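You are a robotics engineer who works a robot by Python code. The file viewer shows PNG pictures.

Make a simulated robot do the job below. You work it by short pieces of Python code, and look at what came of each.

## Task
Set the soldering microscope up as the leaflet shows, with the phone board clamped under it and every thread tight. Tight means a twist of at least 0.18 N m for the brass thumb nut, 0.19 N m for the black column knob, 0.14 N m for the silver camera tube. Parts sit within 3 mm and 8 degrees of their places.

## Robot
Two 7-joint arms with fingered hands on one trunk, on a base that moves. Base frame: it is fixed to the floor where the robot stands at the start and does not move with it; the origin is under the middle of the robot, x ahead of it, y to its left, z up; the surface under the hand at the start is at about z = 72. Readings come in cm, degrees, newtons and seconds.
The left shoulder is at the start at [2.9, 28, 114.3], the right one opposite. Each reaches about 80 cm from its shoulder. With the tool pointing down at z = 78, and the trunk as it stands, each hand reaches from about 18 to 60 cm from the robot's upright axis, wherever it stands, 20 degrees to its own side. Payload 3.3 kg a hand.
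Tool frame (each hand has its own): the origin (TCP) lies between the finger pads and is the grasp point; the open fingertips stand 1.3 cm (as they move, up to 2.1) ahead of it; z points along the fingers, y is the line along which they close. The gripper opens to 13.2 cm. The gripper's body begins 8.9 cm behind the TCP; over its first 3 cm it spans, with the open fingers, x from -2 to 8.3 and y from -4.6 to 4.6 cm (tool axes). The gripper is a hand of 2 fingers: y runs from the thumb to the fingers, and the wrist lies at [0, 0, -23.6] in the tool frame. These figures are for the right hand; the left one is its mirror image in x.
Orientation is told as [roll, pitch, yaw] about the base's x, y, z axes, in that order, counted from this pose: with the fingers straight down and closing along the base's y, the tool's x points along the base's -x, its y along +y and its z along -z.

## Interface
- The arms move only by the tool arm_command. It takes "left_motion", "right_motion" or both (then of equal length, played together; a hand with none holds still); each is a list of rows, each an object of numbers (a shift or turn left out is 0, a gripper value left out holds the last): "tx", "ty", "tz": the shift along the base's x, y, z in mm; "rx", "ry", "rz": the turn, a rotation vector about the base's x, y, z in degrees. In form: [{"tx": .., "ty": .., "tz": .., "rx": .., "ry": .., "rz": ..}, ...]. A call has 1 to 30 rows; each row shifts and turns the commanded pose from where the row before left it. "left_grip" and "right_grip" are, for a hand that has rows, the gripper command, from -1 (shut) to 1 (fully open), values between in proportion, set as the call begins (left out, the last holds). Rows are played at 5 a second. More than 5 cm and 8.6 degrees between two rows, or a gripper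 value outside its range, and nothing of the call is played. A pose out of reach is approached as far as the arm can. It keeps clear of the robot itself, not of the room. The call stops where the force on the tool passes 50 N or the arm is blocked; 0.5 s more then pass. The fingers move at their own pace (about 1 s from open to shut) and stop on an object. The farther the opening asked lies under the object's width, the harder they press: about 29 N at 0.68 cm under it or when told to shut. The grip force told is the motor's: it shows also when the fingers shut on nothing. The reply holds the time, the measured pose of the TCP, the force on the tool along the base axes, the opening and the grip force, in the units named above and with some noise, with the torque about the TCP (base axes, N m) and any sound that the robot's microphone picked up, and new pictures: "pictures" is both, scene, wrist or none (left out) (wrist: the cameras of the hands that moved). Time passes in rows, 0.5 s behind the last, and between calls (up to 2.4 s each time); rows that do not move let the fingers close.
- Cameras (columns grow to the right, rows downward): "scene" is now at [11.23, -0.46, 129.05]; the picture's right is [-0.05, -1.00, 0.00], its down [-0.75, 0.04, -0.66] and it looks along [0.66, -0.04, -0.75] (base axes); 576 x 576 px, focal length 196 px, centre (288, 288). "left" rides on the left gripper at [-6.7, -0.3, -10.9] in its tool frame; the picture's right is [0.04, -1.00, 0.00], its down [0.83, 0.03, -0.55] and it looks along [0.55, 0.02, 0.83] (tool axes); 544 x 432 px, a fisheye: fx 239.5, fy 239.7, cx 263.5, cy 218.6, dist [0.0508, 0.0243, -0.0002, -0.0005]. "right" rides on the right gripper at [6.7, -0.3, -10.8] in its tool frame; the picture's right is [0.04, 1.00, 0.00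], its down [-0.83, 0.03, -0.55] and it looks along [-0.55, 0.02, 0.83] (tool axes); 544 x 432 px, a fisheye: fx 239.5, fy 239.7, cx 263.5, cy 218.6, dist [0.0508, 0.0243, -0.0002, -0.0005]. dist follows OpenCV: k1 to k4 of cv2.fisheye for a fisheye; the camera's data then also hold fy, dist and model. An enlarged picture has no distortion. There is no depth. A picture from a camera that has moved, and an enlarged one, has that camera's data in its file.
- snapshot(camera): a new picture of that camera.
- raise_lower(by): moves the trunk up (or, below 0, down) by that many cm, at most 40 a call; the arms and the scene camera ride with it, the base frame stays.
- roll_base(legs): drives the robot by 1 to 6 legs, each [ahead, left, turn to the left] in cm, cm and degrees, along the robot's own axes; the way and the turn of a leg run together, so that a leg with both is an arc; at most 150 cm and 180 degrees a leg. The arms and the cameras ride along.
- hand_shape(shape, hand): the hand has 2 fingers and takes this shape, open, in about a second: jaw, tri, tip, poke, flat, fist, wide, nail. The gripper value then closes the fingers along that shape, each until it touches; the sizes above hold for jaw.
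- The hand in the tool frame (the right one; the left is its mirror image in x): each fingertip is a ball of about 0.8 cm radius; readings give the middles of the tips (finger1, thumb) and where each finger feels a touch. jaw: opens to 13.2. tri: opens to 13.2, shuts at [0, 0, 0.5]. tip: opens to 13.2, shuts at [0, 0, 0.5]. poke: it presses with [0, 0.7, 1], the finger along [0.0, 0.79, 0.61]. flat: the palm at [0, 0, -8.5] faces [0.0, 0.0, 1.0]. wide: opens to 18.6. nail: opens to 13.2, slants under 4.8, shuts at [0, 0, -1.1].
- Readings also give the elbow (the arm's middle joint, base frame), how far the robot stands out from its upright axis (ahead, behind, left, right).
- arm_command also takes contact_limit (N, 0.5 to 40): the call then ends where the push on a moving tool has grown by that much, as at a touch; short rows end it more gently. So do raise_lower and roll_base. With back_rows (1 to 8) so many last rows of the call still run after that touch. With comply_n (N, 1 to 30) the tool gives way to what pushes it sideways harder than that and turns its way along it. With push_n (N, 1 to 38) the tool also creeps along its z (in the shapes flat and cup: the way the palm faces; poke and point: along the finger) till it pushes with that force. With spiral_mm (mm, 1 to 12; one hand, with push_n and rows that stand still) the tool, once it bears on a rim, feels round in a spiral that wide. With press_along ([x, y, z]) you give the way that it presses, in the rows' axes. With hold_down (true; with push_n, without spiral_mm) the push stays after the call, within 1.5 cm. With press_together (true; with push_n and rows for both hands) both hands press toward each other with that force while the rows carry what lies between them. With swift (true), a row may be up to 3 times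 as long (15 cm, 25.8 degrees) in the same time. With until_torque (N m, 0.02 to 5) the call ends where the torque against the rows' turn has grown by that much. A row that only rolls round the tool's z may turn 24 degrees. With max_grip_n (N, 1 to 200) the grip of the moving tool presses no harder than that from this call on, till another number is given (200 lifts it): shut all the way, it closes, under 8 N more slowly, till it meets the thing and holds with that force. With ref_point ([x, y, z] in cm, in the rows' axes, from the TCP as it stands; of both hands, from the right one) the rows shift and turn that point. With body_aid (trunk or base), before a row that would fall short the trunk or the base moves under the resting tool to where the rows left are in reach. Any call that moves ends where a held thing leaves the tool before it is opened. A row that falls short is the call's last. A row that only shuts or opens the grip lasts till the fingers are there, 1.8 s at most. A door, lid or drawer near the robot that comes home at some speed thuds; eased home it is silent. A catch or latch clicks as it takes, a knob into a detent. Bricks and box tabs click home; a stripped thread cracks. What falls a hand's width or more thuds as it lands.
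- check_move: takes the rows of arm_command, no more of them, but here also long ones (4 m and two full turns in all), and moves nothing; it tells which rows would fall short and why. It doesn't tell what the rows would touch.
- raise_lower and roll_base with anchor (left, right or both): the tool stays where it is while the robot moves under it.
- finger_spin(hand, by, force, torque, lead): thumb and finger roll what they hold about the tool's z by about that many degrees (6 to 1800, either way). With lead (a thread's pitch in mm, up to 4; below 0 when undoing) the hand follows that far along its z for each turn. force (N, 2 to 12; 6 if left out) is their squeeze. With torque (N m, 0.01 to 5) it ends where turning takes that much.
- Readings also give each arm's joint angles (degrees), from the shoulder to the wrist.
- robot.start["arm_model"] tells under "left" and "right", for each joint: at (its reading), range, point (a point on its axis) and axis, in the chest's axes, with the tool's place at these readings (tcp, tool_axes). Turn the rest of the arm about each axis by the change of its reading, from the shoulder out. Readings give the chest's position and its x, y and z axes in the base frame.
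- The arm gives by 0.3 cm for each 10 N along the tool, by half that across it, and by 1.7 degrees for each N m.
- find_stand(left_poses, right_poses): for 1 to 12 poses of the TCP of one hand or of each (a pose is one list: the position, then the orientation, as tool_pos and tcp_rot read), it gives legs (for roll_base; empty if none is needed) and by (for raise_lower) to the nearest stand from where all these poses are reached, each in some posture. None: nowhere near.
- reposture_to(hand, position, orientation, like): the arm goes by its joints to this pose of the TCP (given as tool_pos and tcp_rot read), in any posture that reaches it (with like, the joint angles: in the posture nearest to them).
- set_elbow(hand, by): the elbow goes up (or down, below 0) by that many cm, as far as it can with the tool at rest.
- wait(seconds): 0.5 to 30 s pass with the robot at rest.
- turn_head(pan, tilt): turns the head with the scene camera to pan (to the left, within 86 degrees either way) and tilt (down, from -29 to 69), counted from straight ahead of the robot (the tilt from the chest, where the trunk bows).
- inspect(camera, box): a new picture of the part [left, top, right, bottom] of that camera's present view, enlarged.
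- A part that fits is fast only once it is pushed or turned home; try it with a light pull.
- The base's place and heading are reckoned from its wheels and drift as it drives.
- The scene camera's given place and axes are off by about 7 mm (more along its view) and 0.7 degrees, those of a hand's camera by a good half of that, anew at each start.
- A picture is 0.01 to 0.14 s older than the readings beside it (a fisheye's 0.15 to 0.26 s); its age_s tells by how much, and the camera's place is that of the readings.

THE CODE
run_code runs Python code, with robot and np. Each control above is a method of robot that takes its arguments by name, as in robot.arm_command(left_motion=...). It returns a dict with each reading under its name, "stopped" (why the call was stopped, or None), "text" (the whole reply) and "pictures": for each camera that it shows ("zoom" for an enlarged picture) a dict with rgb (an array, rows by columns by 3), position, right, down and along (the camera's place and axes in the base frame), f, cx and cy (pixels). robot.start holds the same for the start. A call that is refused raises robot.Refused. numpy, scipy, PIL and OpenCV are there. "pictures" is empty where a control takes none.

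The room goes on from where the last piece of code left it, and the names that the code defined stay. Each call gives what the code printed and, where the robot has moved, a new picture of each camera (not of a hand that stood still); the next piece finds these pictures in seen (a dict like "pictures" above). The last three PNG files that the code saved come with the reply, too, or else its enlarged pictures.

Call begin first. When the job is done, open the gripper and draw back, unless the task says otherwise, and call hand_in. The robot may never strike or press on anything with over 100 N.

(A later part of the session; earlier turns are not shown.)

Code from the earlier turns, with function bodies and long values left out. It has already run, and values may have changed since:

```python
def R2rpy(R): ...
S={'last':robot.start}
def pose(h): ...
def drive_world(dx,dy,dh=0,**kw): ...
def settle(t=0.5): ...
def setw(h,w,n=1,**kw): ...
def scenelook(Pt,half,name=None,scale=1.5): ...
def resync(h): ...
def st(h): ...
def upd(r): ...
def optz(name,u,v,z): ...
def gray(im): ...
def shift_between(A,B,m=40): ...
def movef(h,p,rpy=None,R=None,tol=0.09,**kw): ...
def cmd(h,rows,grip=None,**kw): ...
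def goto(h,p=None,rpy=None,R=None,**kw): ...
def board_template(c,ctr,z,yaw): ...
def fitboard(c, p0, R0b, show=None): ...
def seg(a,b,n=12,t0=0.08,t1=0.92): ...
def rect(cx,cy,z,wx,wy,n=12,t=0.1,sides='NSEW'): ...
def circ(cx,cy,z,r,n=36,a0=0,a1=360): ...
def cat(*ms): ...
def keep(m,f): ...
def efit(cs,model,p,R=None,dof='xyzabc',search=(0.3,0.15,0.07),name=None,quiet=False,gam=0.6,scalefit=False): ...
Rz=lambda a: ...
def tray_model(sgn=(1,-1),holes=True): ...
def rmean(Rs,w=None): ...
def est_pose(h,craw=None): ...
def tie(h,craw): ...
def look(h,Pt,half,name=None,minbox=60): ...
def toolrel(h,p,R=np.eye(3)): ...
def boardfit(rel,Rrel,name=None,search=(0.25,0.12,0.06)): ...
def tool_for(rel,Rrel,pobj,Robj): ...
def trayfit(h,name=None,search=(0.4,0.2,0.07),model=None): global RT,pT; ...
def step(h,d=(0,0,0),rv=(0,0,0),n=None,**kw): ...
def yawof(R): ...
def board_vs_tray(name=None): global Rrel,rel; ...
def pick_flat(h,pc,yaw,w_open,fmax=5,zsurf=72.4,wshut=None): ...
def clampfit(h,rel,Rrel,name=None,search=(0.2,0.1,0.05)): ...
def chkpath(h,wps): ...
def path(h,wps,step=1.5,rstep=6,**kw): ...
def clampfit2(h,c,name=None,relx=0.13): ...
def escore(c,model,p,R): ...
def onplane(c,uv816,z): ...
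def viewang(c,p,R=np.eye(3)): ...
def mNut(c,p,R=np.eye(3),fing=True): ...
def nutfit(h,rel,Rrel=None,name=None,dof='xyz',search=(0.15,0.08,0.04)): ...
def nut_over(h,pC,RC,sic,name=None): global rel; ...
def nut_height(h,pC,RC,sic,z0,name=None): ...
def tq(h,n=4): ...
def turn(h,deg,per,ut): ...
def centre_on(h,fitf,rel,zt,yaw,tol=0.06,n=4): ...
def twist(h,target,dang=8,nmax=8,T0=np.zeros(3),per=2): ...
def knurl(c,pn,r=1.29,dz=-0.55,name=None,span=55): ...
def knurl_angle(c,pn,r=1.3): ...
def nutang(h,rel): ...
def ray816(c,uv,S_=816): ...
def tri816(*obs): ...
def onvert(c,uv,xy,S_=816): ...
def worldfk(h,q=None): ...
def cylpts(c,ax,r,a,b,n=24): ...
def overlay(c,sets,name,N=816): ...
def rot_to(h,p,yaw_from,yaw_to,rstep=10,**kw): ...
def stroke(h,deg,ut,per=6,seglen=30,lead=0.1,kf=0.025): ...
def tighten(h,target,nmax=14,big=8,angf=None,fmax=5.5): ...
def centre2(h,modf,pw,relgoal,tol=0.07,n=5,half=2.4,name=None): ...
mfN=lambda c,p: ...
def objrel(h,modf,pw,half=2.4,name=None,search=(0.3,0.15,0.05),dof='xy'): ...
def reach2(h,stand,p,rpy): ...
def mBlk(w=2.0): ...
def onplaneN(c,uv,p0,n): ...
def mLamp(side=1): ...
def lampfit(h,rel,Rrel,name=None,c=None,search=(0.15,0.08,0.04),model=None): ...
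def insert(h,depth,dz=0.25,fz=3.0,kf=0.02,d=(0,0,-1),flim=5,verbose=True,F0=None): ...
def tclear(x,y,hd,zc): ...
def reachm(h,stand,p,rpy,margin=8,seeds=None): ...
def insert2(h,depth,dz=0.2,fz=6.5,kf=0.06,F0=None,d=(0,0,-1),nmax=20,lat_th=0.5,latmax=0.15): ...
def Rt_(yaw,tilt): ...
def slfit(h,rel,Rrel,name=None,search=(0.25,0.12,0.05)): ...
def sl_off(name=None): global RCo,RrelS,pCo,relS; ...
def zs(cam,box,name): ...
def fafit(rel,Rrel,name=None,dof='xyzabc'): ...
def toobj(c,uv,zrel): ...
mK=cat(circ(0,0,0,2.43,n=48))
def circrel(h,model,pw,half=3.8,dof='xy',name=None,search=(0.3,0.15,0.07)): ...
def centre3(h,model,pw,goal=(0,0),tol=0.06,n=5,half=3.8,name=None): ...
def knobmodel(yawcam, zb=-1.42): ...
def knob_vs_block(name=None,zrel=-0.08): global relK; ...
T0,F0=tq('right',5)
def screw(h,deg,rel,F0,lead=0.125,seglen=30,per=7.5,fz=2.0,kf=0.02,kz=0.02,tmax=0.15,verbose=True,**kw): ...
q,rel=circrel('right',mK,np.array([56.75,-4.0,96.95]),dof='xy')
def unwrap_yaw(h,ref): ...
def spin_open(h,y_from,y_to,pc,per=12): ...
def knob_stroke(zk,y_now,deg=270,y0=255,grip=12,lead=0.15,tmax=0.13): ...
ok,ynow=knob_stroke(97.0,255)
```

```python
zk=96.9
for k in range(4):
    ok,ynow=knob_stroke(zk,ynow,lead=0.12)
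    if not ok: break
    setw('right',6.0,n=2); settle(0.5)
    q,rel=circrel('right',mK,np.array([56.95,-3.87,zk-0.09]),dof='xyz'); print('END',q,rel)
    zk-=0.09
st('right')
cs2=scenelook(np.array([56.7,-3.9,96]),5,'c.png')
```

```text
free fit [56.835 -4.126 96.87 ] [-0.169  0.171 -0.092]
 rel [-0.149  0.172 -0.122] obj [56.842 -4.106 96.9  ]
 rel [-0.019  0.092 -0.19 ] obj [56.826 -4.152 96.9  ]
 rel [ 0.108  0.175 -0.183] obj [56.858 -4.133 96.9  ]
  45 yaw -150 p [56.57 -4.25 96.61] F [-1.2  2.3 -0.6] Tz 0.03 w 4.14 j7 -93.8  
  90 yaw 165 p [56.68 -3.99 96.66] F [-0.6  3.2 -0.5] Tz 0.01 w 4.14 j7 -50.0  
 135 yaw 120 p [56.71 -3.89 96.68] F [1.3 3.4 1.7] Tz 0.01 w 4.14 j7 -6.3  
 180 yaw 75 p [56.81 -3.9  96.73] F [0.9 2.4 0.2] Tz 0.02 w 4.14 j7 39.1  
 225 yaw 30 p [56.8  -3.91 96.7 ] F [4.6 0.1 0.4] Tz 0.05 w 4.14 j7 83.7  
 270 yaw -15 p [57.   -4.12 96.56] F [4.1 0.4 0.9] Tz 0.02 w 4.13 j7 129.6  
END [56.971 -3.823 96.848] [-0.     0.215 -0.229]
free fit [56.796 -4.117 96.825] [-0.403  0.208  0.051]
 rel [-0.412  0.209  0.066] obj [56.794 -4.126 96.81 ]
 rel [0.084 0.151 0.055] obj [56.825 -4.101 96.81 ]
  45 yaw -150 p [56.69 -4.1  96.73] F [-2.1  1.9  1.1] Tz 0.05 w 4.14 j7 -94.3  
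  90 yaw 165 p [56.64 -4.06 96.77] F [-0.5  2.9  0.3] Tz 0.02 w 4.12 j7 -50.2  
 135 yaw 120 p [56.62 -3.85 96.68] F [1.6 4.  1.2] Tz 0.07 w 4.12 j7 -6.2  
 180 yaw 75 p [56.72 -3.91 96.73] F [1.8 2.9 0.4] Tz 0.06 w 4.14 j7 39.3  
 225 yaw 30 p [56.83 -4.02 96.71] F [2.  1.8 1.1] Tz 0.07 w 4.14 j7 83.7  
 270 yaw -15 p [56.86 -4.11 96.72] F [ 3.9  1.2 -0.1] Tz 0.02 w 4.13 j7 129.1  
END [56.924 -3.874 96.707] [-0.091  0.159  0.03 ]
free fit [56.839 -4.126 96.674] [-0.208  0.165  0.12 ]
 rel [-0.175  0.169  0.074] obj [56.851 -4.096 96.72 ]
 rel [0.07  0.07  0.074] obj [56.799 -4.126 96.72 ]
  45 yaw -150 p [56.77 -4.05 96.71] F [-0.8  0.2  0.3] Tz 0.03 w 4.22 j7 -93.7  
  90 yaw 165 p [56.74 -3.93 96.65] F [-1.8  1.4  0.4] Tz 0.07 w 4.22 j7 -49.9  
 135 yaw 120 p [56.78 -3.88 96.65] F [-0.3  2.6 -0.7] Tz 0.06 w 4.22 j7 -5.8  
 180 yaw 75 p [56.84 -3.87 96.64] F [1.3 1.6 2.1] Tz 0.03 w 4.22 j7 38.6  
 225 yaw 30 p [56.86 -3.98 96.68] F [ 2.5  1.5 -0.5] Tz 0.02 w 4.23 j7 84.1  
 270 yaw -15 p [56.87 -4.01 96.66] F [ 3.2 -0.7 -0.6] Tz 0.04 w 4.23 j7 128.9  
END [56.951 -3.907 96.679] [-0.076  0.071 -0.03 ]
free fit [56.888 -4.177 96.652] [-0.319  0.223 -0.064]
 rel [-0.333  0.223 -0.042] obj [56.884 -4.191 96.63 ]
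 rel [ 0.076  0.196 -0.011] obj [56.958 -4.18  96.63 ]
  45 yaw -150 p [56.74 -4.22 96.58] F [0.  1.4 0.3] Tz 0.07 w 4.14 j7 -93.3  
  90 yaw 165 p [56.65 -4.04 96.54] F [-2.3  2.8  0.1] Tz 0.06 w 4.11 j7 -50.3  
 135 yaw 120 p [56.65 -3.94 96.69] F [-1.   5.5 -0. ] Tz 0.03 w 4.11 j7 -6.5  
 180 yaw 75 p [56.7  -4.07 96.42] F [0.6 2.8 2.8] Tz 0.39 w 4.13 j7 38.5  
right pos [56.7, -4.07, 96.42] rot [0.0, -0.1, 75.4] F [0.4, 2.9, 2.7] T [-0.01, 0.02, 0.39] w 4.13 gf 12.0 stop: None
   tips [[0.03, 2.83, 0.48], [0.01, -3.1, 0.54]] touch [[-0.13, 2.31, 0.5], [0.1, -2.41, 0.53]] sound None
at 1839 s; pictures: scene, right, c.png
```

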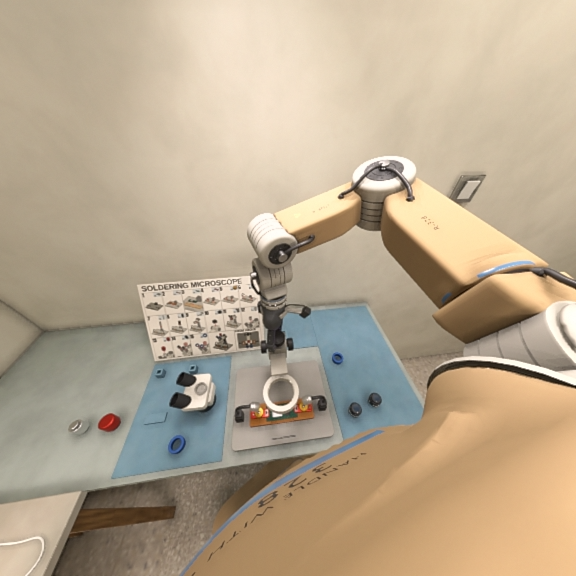

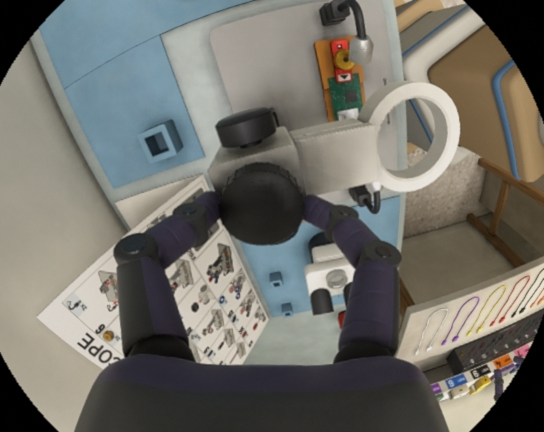

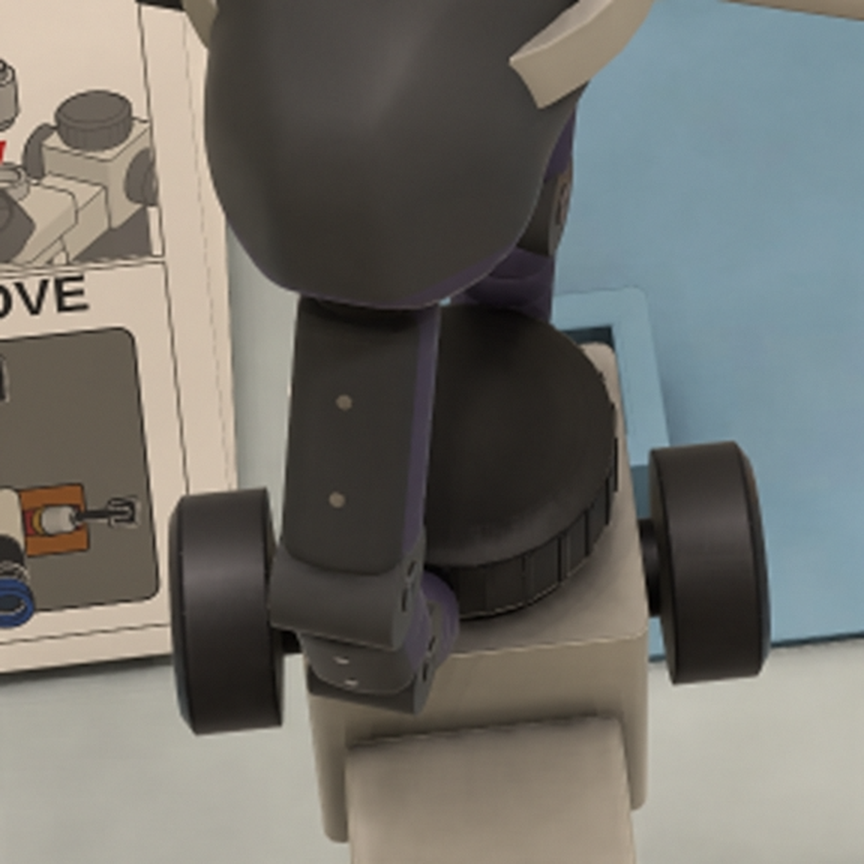

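```python
print(S['last']['text'][:1500])
print(tq('right',3))
setw('right',6.2,n=2); settle(0.5); st('right')
q,rel=circrel('right',mK,np.array([56.85,-4.0,96.55]),dof='xyz',name='a.png'); print(q,rel)
p,R=pose('right')
wps=[(p+np.array([0,0,4]),R),(np.array([58,-12,100]),Rt_(96,0)),(np.array([57.5,-15,94]),Rt_(96,-35))]
print(chkpath('right',wps))
```

```text
time_s: 1839.4
left_tool_pos: [10.32, 42.46, 99.17]
left_tcp_rot: [-0.1, 0.1, 148.9]
left_contact_force: [0.4, -0.3, -1.0]
left_ft_torque: [-0.02, 0.0, -0.02]
left_gripper_width: 3.81
left_grasp_force: 0.0
left_shape: jaw
left_fingertips: [[0.03, 2.56, 0.55], [-0.06, -2.7, 0.4]]
left_joint angles: [140.9, 80.0, -141.0, 132.7, -83.9, 4.6, -15.6]
left_elbow: [-9.72, 43.66, 131.91]
right_tool_pos: [56.7, -4.07, 96.42]
right_tcp_rot: [0.0, -0.1, 75.4]
right_contact_force: [0.4, 2.9, 2.7]
right_ft_torque: [-0.01, 0.02, 0.39]
right_gripper_width: 4.13
right_grasp_force: 12.0
right_shape: jaw
right_fingertips: [[0.03, 2.83, 0.48], [0.01, -3.1, 0.54]]
right_touch: [[-0.13, 2.31, 0.5], [0.1, -2.41, 0.53]]
right_joint angles: [104.0, 25.9, -112.1, 107.1, -70.8, 6.6, 38.5]
right_elbow: [60.08, -23.42, 133.5]
right joints allow a turn about the tool's z of: [130.0, -220.0]
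trunk travel left (down, up): [-56.0, 20.1]
robot x, y, heading: [14.21, -8.04, 34.0]
stands out: [42.4, 30.5, 63.5, 44.7]
chest position: [14.99, -7.03, 128.02]
chest axes: [[0.8311, 0.556, -0.0121], [-0.5561, 0.8311, -0.0018], [0.0091, 0.0082, 0.9999]]
head pan, tilt: [-35.0, 42.0]
(array([ 0.   , -0.02 ,  0.367]), array([0.133, 3.3  , 2.4  ]))
right pos [56.75, -4.08, 96.43] rot [0.0, -0.1, 75.7] F [-0.6, 0.0, -0.4] T [0.02, 0.01, 0.03] w 6.2 gf 0.0 stop: None
   tips [[-0.01, 3.88, 0.59], [-0.01, -4.02, 0.56]] touch None sound None
[56.663 -3.93  96.546] [-0.074  0.099 -0.061]
(5, 'every row is in reach\nright fingertips at the last pose, as now bent (base frame): [[53.5, -15.0, 93.6], [61.4, -14.3, 93.6]]')
at 1844 s; pictures: scene, right, a.png
```

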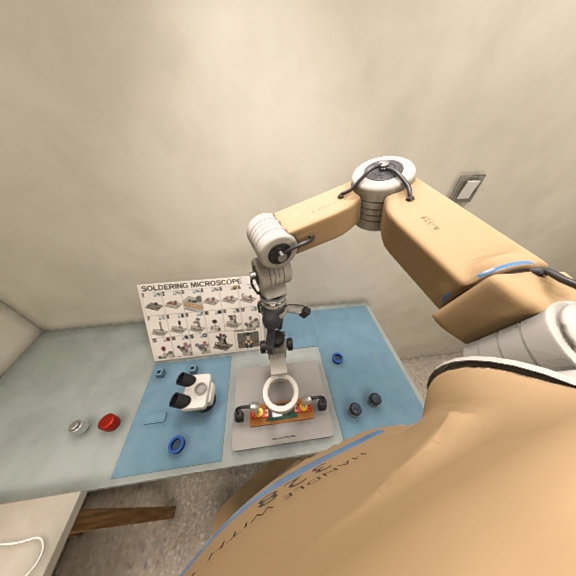

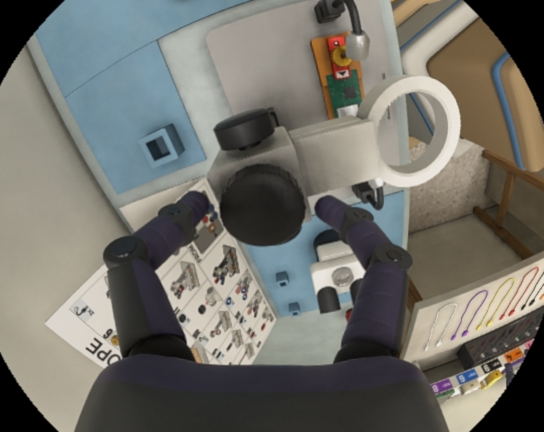

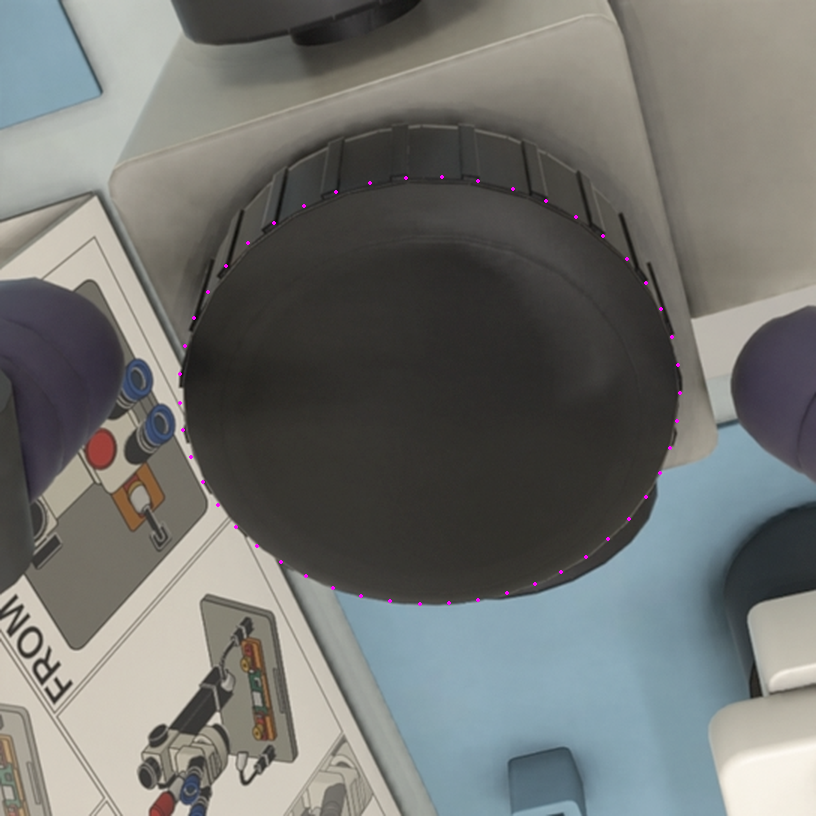

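```python
p,R=pose('right')
wps=[(p+np.array([0,0,4]),R),(np.array([58,-14,100]),Rt_(96,0)),(np.array([58,-15,95]),Rt_(96,-20)),(np.array([57.8,-14.5,90.2]),Rt_(96,-35))]
print(chkpath('right',wps))
r=path('right',wps,step=1.5,rstep=6,contact_limit=8); settle(0.6); st('right')
c=look('right',np.array([56.8,-3.95,94.8]),5,'a.png'); print(c['position'])
c=look('right',np.array([52,-4.3,86]),15,'b.png')
```

```text
(6, 'every row is in reach\nright fingertips at the last pose, as now bent (base frame): [[53.8, -14.5, 89.8], [61.7, -13.8, 89.8]]')
right pos [57.84, -14.5, 90.23] rot [0.1, -35.0, 95.5] F [0.0, -0.1, -0.2] T [0.04, -0.03, 0.01] w 6.2 gf 0.1 stop: None
   tips [[-0.01, 3.88, 0.59], [-0.01, -4.02, 0.56]] touch None sound None
[ 59.316 -26.681  95.552]
at 1855 s; pictures: scene, right, a.png, b.png
```

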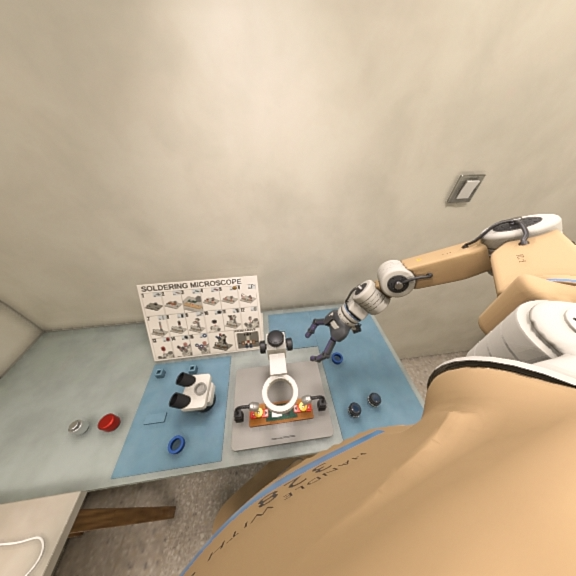

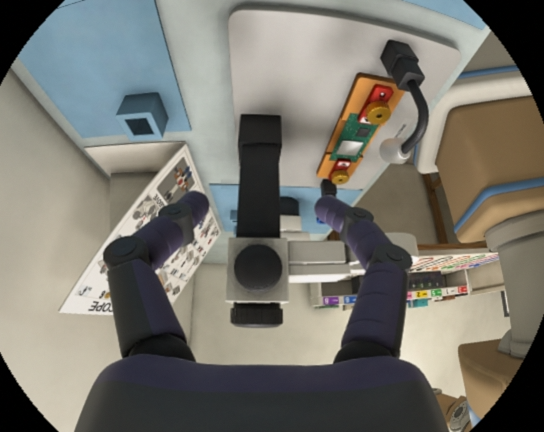

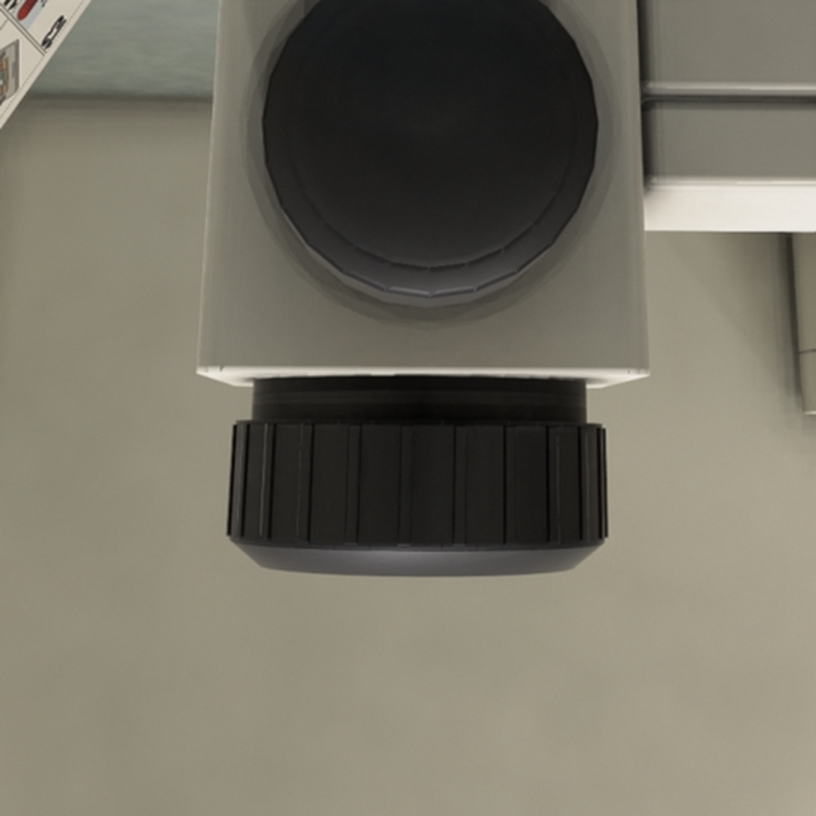

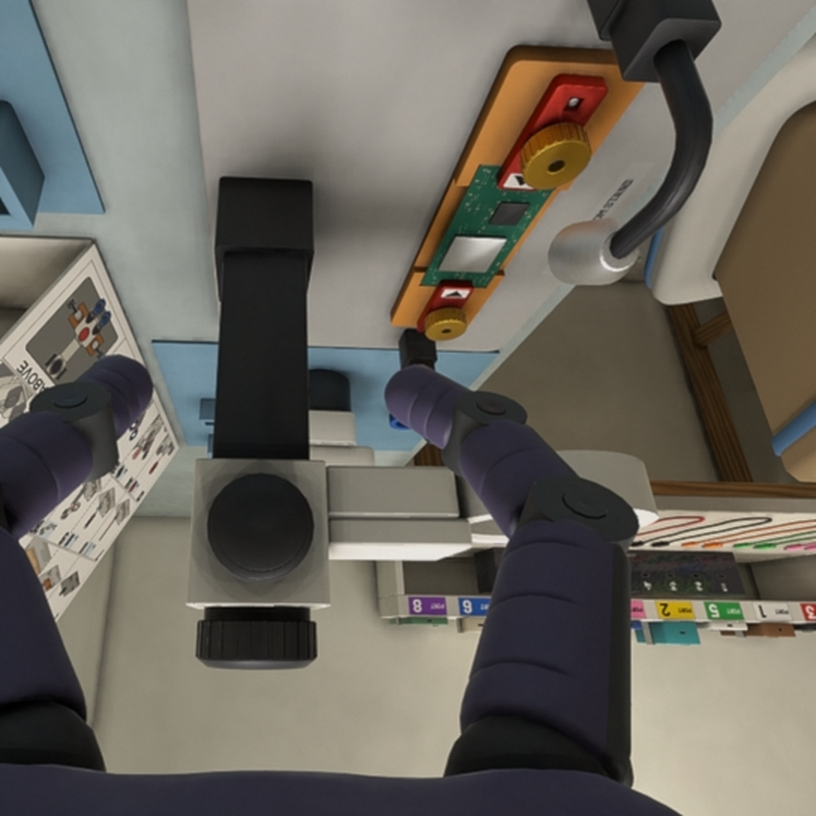

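```python
wps=[(np.array([58,-20,92]),Rt_(96,-15)),(np.array([58,-24,92]),Rt_(110,0))]
print(chkpath('right',wps))
r=path('right',wps,step=2,rstep=6); st('right')
for f in np.linspace(0,1,6):
    x=14.2+(12.2-14.2)*f; y=-8.04+(-0.87+8.04)*f; hd=34+(-7.6-34)*f
    print(round(x,1),round(y,1),round(hd,1),tclear(x,y,hd,128))
for stn_ in [(12.2,-0.87,-7.6,128),(12.2,-0.87,-7.6,135),(14.5,-7.4,-19,128)]:
    print(stn_)
    for P,y_ in [([48.6,20,81],96),([48.6,20,81],6),([48.6,20,81],186),([44.4,-5.1,101],96),([44.4,-5.1,101],186),([44.4,-5.1,101],276),([44.4,-5.1,107],96),([42,55,75.6],96),([43,46.7,75.3],96)]:
        print('  ',P,y_,reachm('left',stn_,np.array(P),Rt_(y_,0)))
```

```text
(4, 'every row is in reach\nright fingertips at the last pose, as now bent (base frame): [[54.3, -25.5, 91.3], [61.7, -22.7, 91.4]]')
right pos [58.06, -24.06, 91.82] rot [0.1, 0.1, 110.0] F [0.3, -0.7, 0.1] T [0.01, 0.02, -0.02] w 6.18 gf 0.1 stop: None
   tips [[-0.01, 3.88, 0.59], [-0.01, -4.02, 0.56]] touch None sound None
14.2 -8.0 34.0 2.0668500739504303
13.8 -6.6 25.7 3.2922730540109093
13.4 -5.2 17.4 4.876752467284799
13.0 -3.7 9.0 6.7923701278458495
12.6 -2.3 0.7 6.741398814074074
12.2 -0.9 -7.6 5.397097501716891
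(12.2, -0.87, -7.6, 128)
   [48.6, 20, 81] 96 ([87, 28, -130, 101, -49, -10, -6], 0.0)
   [48.6, 20, 81] 6 ([91, 24, -139, 102, -42, -8, -93], 0.0)
   [48.6, 20, 81] 186 ([79, 33, -117, 100, -59, -14, 79], 0.0)
   [44.4, -5.1, 101] 96 ([109, -11, -106, 90, -70, 19, 25], 0.0)
   [44.4, -5.1, 101] 186 ([106, -10, -101, 88, -76, 16, 113], 0.0)
   [44.4, -5.1, 101] 276 ([103, -15, -111, 58, -76, 37, 164], 7.7)
   [44.4, -5.1, 107] 96 ([117, -10, -102, 89, -73, 27, 24], 0.0)
   [42, 55, 75.6] 96 ([75, 72, -139, 77, -27, 7, -65], 0.0)
   [43, 46.7, 75.3] 96 ([78, 67, -139, 90, -30, -5, -54], 0.0)
(12.2, -0.87, -7.6, 135)
   [48.6, 20, 81] 96 ([76, 24, -133, 87, -41, -10, -12], 0.0)
   [48.6, 20, 81] 6 ([79, 21, -139, 88, -37, -9, -99], 0.0)
   [48.6, 20, 81] 186 ([69, 28, -118, 86, -50, -15, 70], 0.0)
   [44.4, -5.1, 101] 96 ([100, -13, -112, 86, -66, 11, 23], 0.0)
   [44.4, -5.1, 101] 186 ([94, -11, -104, 84, -76, 5, 109], 0.0)
   [44.4, -5.1, 101] 276 ([89, -15, -107, 55, -76, 21, 164], 6.7)
   [44.4, -5.1, 107] 96 ([108, -11, -107, 90, -70, 18, 25], 0.0)
   [42, 55, 75.6] 96 ([56, 59, -138, 59, -12, 14, -56], 0.0)
   [43, 46.7, 75.3] 96 ([62, 55, -139, 73, -17, 1, -50], 0.0)
(14.5, -7.4, -19, 128)
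   [48.6, 20, 81] 96 ([87, 58, -137, 119, -45, -24, -13], 0.0)
   [48.6, 20, 81] 6 ([88, 57, -139, 120, -44, -23, -102], 0.0)
   [48.6, 20, 81] 186 ([80, 61, -127, 119, -51, -25, 76], 0.0)
   [44.4, -5.1, 101] 96 ([111, 11, -105, 125, -70, 11, 48], 0.0)
   [44.4, -5.1, 101] 186 ([107, 12, -100, 125, -75, 10, 138], 0.0)
   [44.4, -5.1, 101] 276 ([105, 5, -117, 77, -76, 43, 164], 12.5)
   [44.4, -5.1, 107] 96 ([119, 14, -99, 125, -72, 22, 48], 0.0)
   [42, 55, 75.6] 96 ([51, 86, -139, 69, -3, 18, -63], 0.0)
   [43, 46.7, 75.3] 96 ([64, 88, -139, 88, -16, 1, -64], 0.0)
at 1857 s; pictures: scene, right
```

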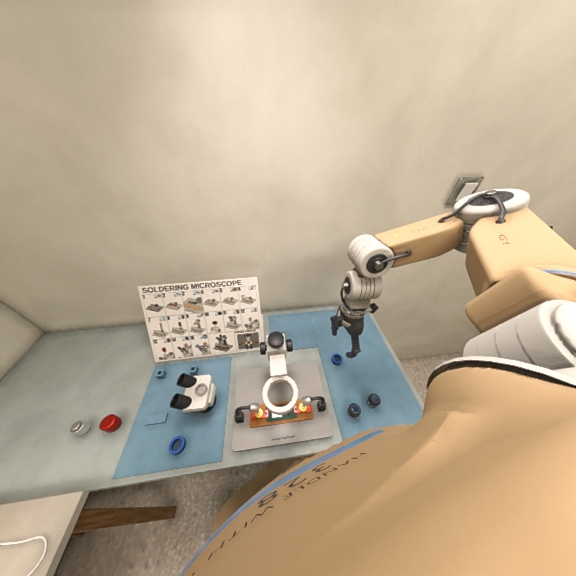

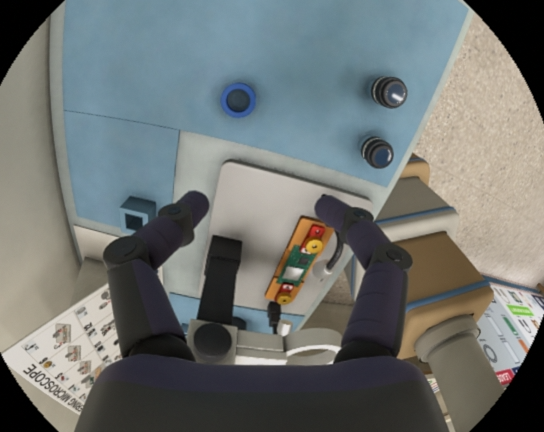

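```python
r=drive_world(12.2-14.21,-0.87+8.04,-7.6-34); print(r['stopped'],r['robot x, y, heading'],r['chest position'])
resync('left'); resync('right'); st('left'); st('right')
r=robot.turn_head(pan=20,tilt=48); upd(r)
scenelook(np.array([48.6,20,80]),11,'a.png')
scenelook(np.array([50,-4,88]),16,'b.png')
```

```text
base [12.73, -0.25, -7.9] None [13.02, -0.49, 128.67]
None [12.73, -0.25, -7.9] [13.02, -0.49, 128.67]
left pos [42.36, 39.81, 99.22] rot [-0.2, -0.1, 107.4] F [-0.2, -0.9, 0.4] T [-0.01, 0.0, -0.02] w 3.81 gf 0.1 stop: None
   tips [[0.03, 2.56, 0.55], [-0.06, -2.7, 0.4]] touch None sound None
right pos [34.18, -41.67, 92.01] rot [0.2, -0.1, 68.5] F [0.0, 1.0, 0.5] T [0.01, 0.02, 0.01] w 6.18 gf 0.0 stop: None
   tips [[-0.01, 3.88, 0.59], [-0.01, -4.02, 0.56]] touch None sound None
Traceback (most recent call last):
  File "code241", line 4, in <module>
    scenelook(np.array([48.6,20,80]),11,'a.png')
    ~~~~~~~~~^^^^^^^^^^^^^^^^^^^^^^^^^^^^^^^^^^^
  File "code25", line 10, in scenelook
    if name: save(p,name,scale); P[name]=p
                                 ~^^^^^^
TypeError: list indices must be integers or slices, not str
at 1861 s; pictures: scene, right, left, a.png
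```

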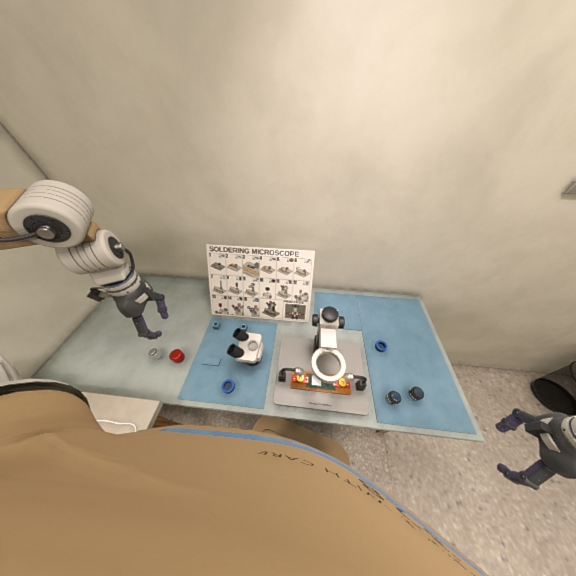

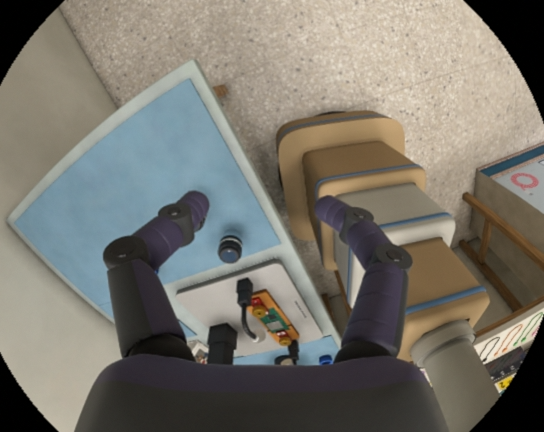

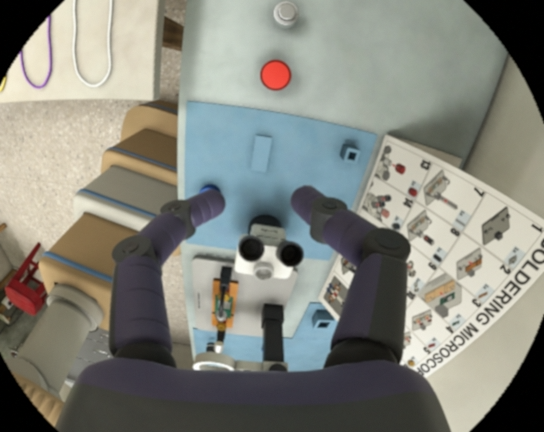

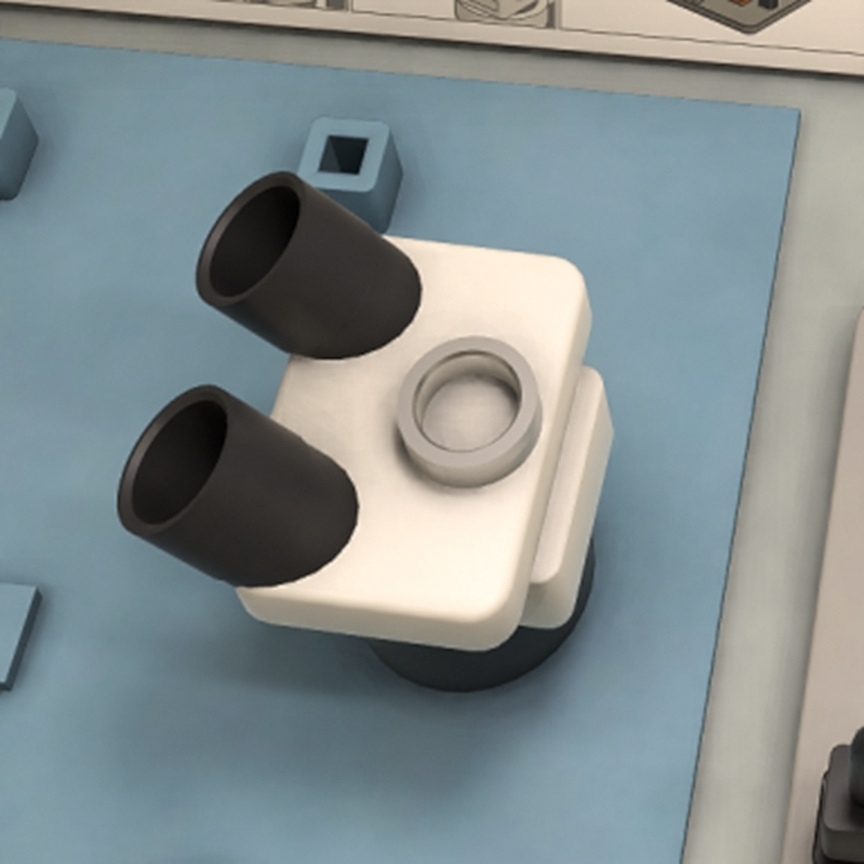

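```python
P={}
wps=[(np.array([47,36,90]),Rt_(96,15)),(np.array([47.5,33,81]),Rt_(96,35))]
print(chkpath('left',wps))
wps2=[(np.array([42,30,92]),Rt_(140,20)),(np.array([39,21,88]),Rt_(186,30)),(np.array([39,20,80]),Rt_(186,35))]
print(chkpath('left',wps+wps2))
r=path('left',wps,step=2,rstep=6); settle(0.6); st('left')
cHf=look('left',np.array([48.6,21,79.5]),9,'a.png')
```

```text
(4, 'every row is in reach\nleft fingertips at the last pose, as now bent (base frame): [[45.1, 32.6, 80.5], [50.4, 33.2, 80.6]]')
(11, 'left hand would fall short: row 8, 9, 10, 11 (row 8: joint 4 at its end (1 is at the shoulder); short by 2.3 cm and 10.0 degrees; another posture of the arm reaches the last pose; with body_aid the robot looks for a place from which the rows are in reach)\nleft fingertips at the last pose, as now bent (base frame): [[39.7, 17.5, 79.5], [39.1, 22.8, 79.6]]')
left pos [47.64, 33.21, 80.96] rot [0.0, 35.1, 96.2] F [-0.4, -0.5, 1.1] T [0.02, 0.03, -0.02] w 3.81 gf 0.1 stop: None
   tips [[0.03, 2.56, 0.55], [-0.06, -2.7, 0.4]] touch None sound None
at 1865 s; pictures: scene, left, a.png
```

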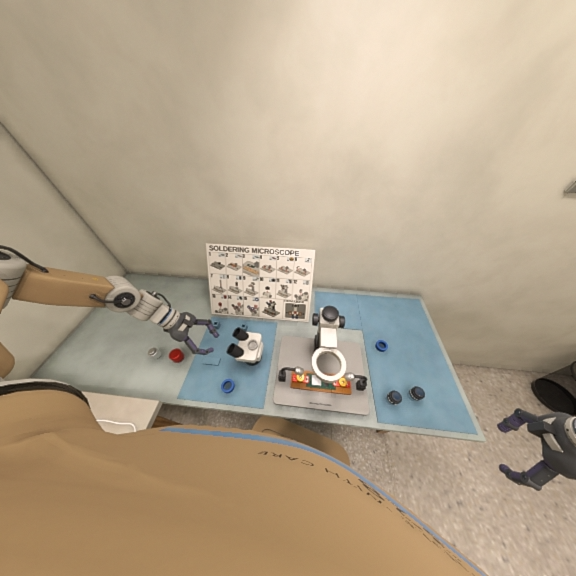

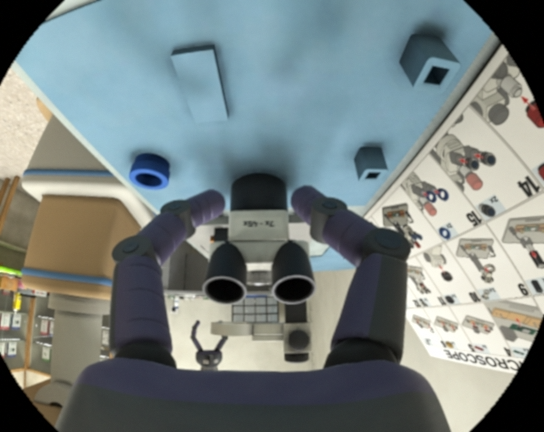

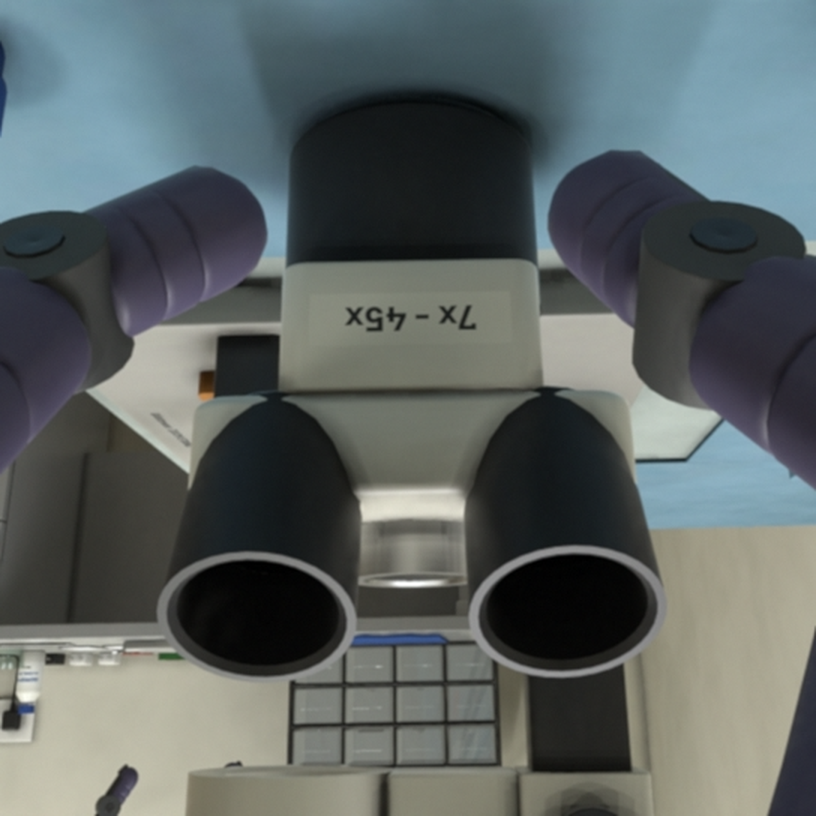

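```python
wps=[(np.array([47.5,33,91]),Rt_(96,15)),(np.array([47,22,93]),Rt_(140,0)),(np.array([54,20.5,91]),Rt_(186,0))]
print(chkpath('left',wps+[(np.array([44,20,91]),Rt_(186,10)),(np.array([40.5,19.5,82]),Rt_(186,10))]))
r=path('left',wps,step=2,rstep=7); settle(0.6); st('left')
cHt=look('left',np.array([48.6,21,82]),7.5,'a.png')
```

```text
(11, 'every row is in reach\nleft fingertips at the last pose, as now bent (base frame): [[40.8, 16.8, 81.4], [40.3, 22.1, 81.5]]')
left pos [53.97, 20.35, 90.78] rot [0.3, -0.1, -174.1] F [0.2, 1.1, 0.7] T [0.0, -0.01, 0.01] w 3.81 gf 0.1 stop: None
   tips [[0.03, 2.56, 0.55], [-0.06, -2.7, 0.4]] touch None sound None
at 1870 s; pictures: scene, left, a.png
```

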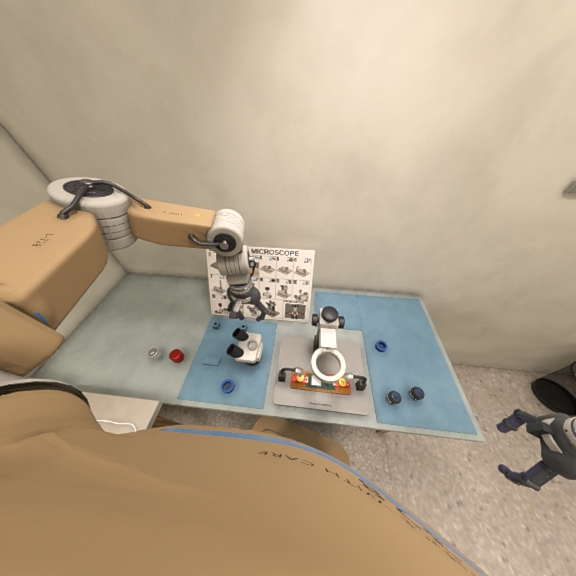

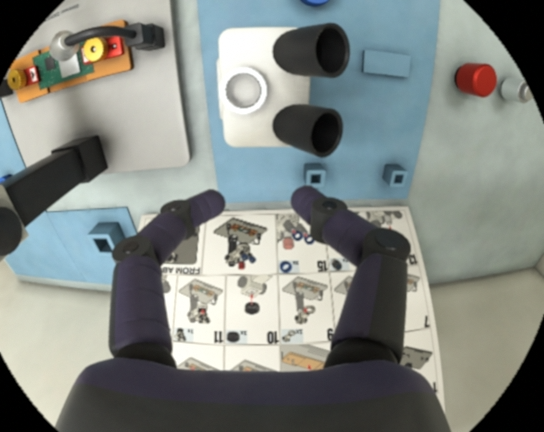

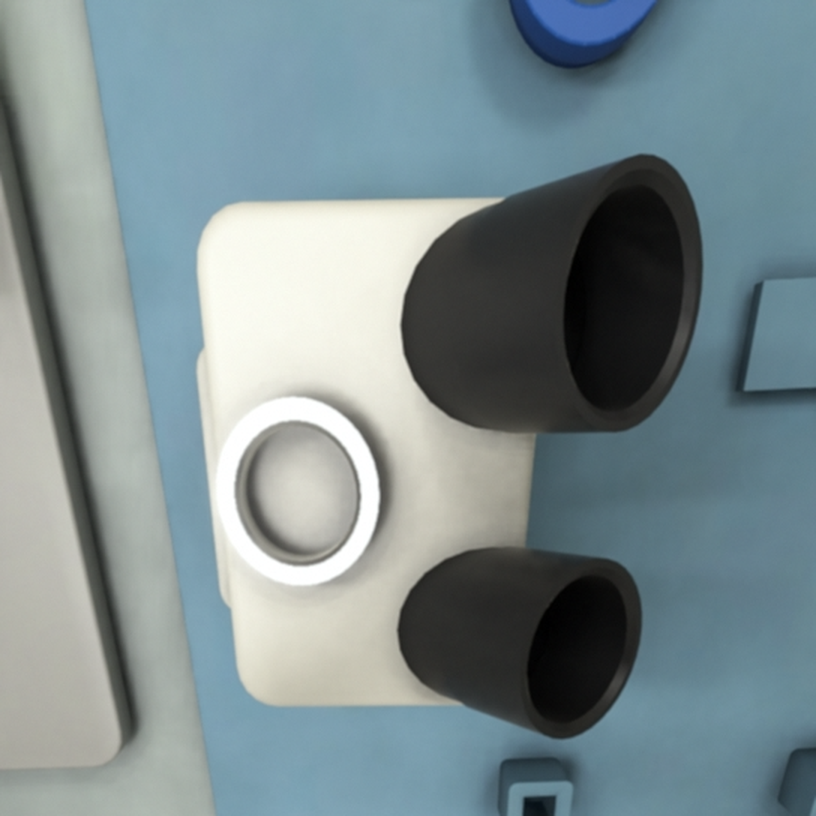

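```python
r=path('left',[(np.array([45,20,91]),Rt_(186,5))],step=2,rstep=7); settle(0.6)
cHt2=look('left',np.array([48.6,21,81]),8,'b.png')
r=path('left',[(np.array([40.5,19.5,90]),Rt_(186,10)),(np.array([40,19.5,80]),Rt_(186,10))],step=1.5,rstep=7,contact_limit=6); settle(0.6); st('left')
setw('left',9,n=3)
cHs=look('left',np.array([48.6,21,79.5]),8.5,'a.png')
```

```text
left pos [40.22, 19.77, 79.89] rot [-0.2, 10.1, -174.1] F [0.1, 0.1, 0.8] T [-0.01, 0.02, 0.05] w 3.81 gf 0.1 stop: None
   tips [[0.03, 2.56, 0.55], [-0.06, -2.7, 0.4]] touch None sound None
at 1881 s; pictures: scene, left, b.png, a.png
```

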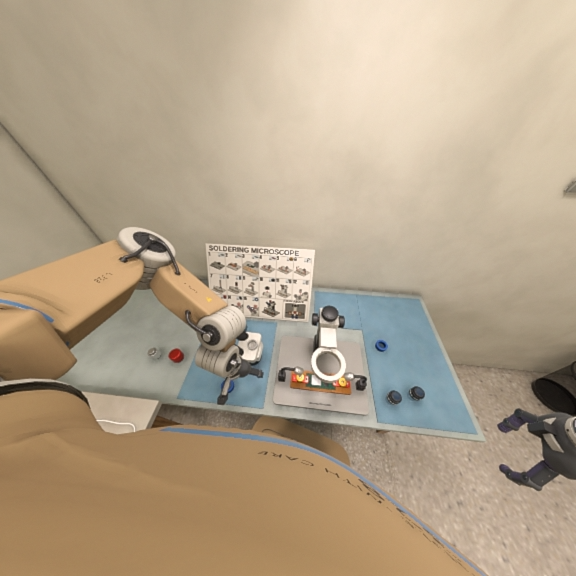

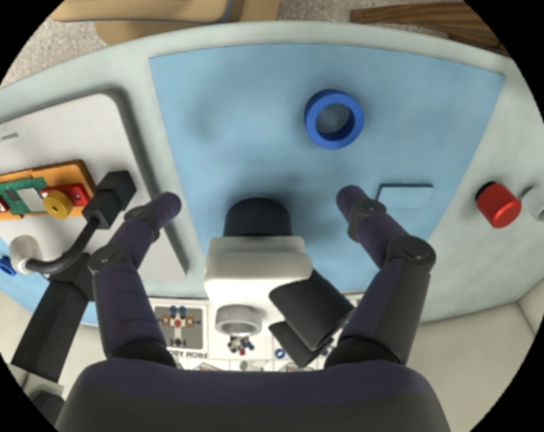

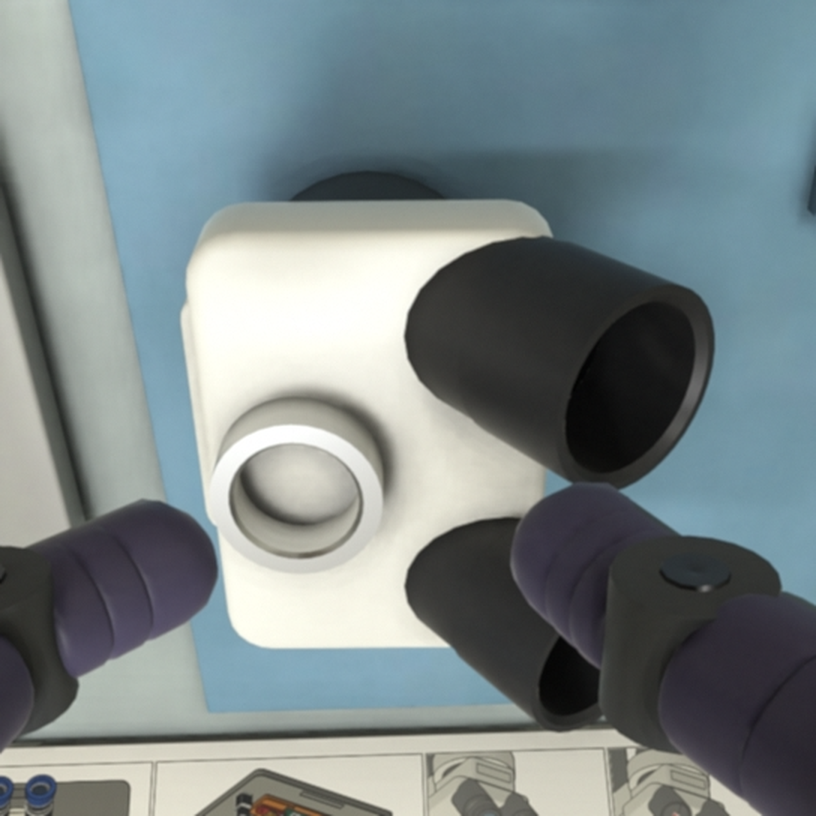

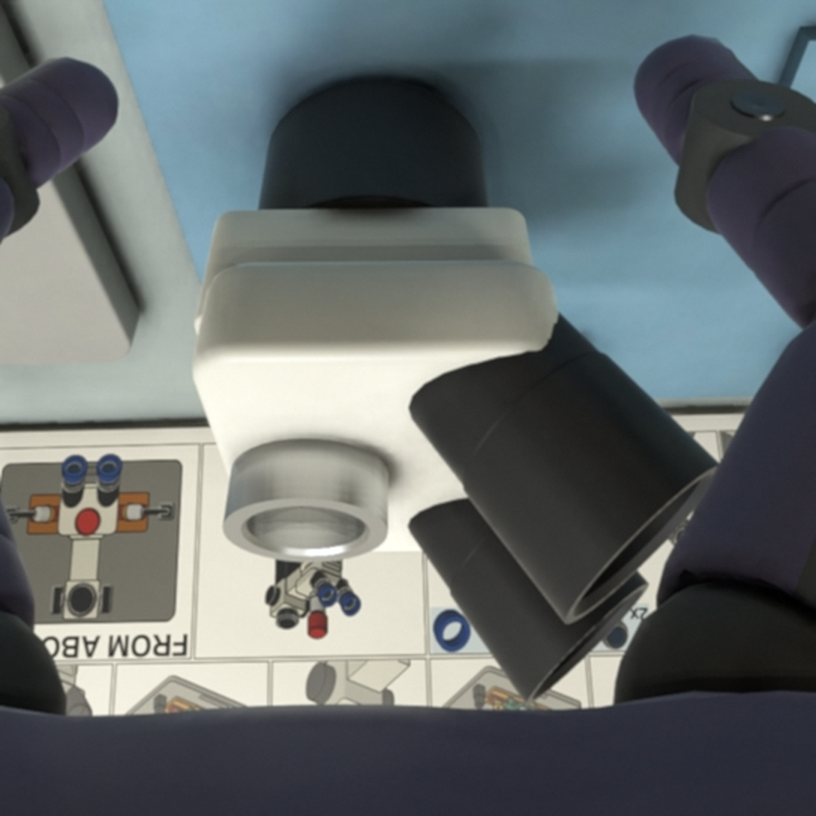

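```python
print(tri816((cHt,(298,490)),(cHt2,(297,498)),(cHs,(306,527)),(cHf,(412,577))))
print(tri816((cHt,(634,293)),(cHt2,(634,385)),(cHf,(257,615)),(cHs,(645,543))))
print(tri816((cHt,(584,648)),(cHf,(567,610)),(cHs,(587,637))))
mPort=cat(circ(0,0,0,1.8,n=36),circ(0,0,0,1.35,n=28))
pP,_R,*_=efit([cHt,cHt2,cHs],mPort,tri816((cHt,(298,490)),(cHt2,(297,498)),(cHs,(306,527)))[0],np.eye(3),dof='xyzs',name='a.png')
for uv in [(298,397),(298,585),(217,490),(381,490),(298,421),(298,564),(234,490),(361,490)]:
    print(uv,np.linalg.norm(onplane(cHt,uv,pP[2])-pP))
```

```text
(array([48.533, 18.85 , 83.581]), [0.096, 0.085, 0.027, 0.034])
(array([45.202, 24.635, 84.91 ]), [0.158, 0.077, 0.121, 0.037])
(array([50.995, 25.131, 84.85 ]), [0.108, 0.096, 0.05])
fit [48.565 18.856 83.645] rpy [0. 0. 0.] sc 0.950 inl 91/192 med 0.021
(298, 397) 1.706450746736273
(298, 585) 1.6841621670468658
(217, 490) 1.6576274430683124
(381, 490) 1.7613180876485532
(298, 421) 1.3161581950103038
(298, 564) 1.2641808623303787
(234, 490) 1.305083092466967
(361, 490) 1.3474564240266103
at 1881 s; pictures: a.png
```

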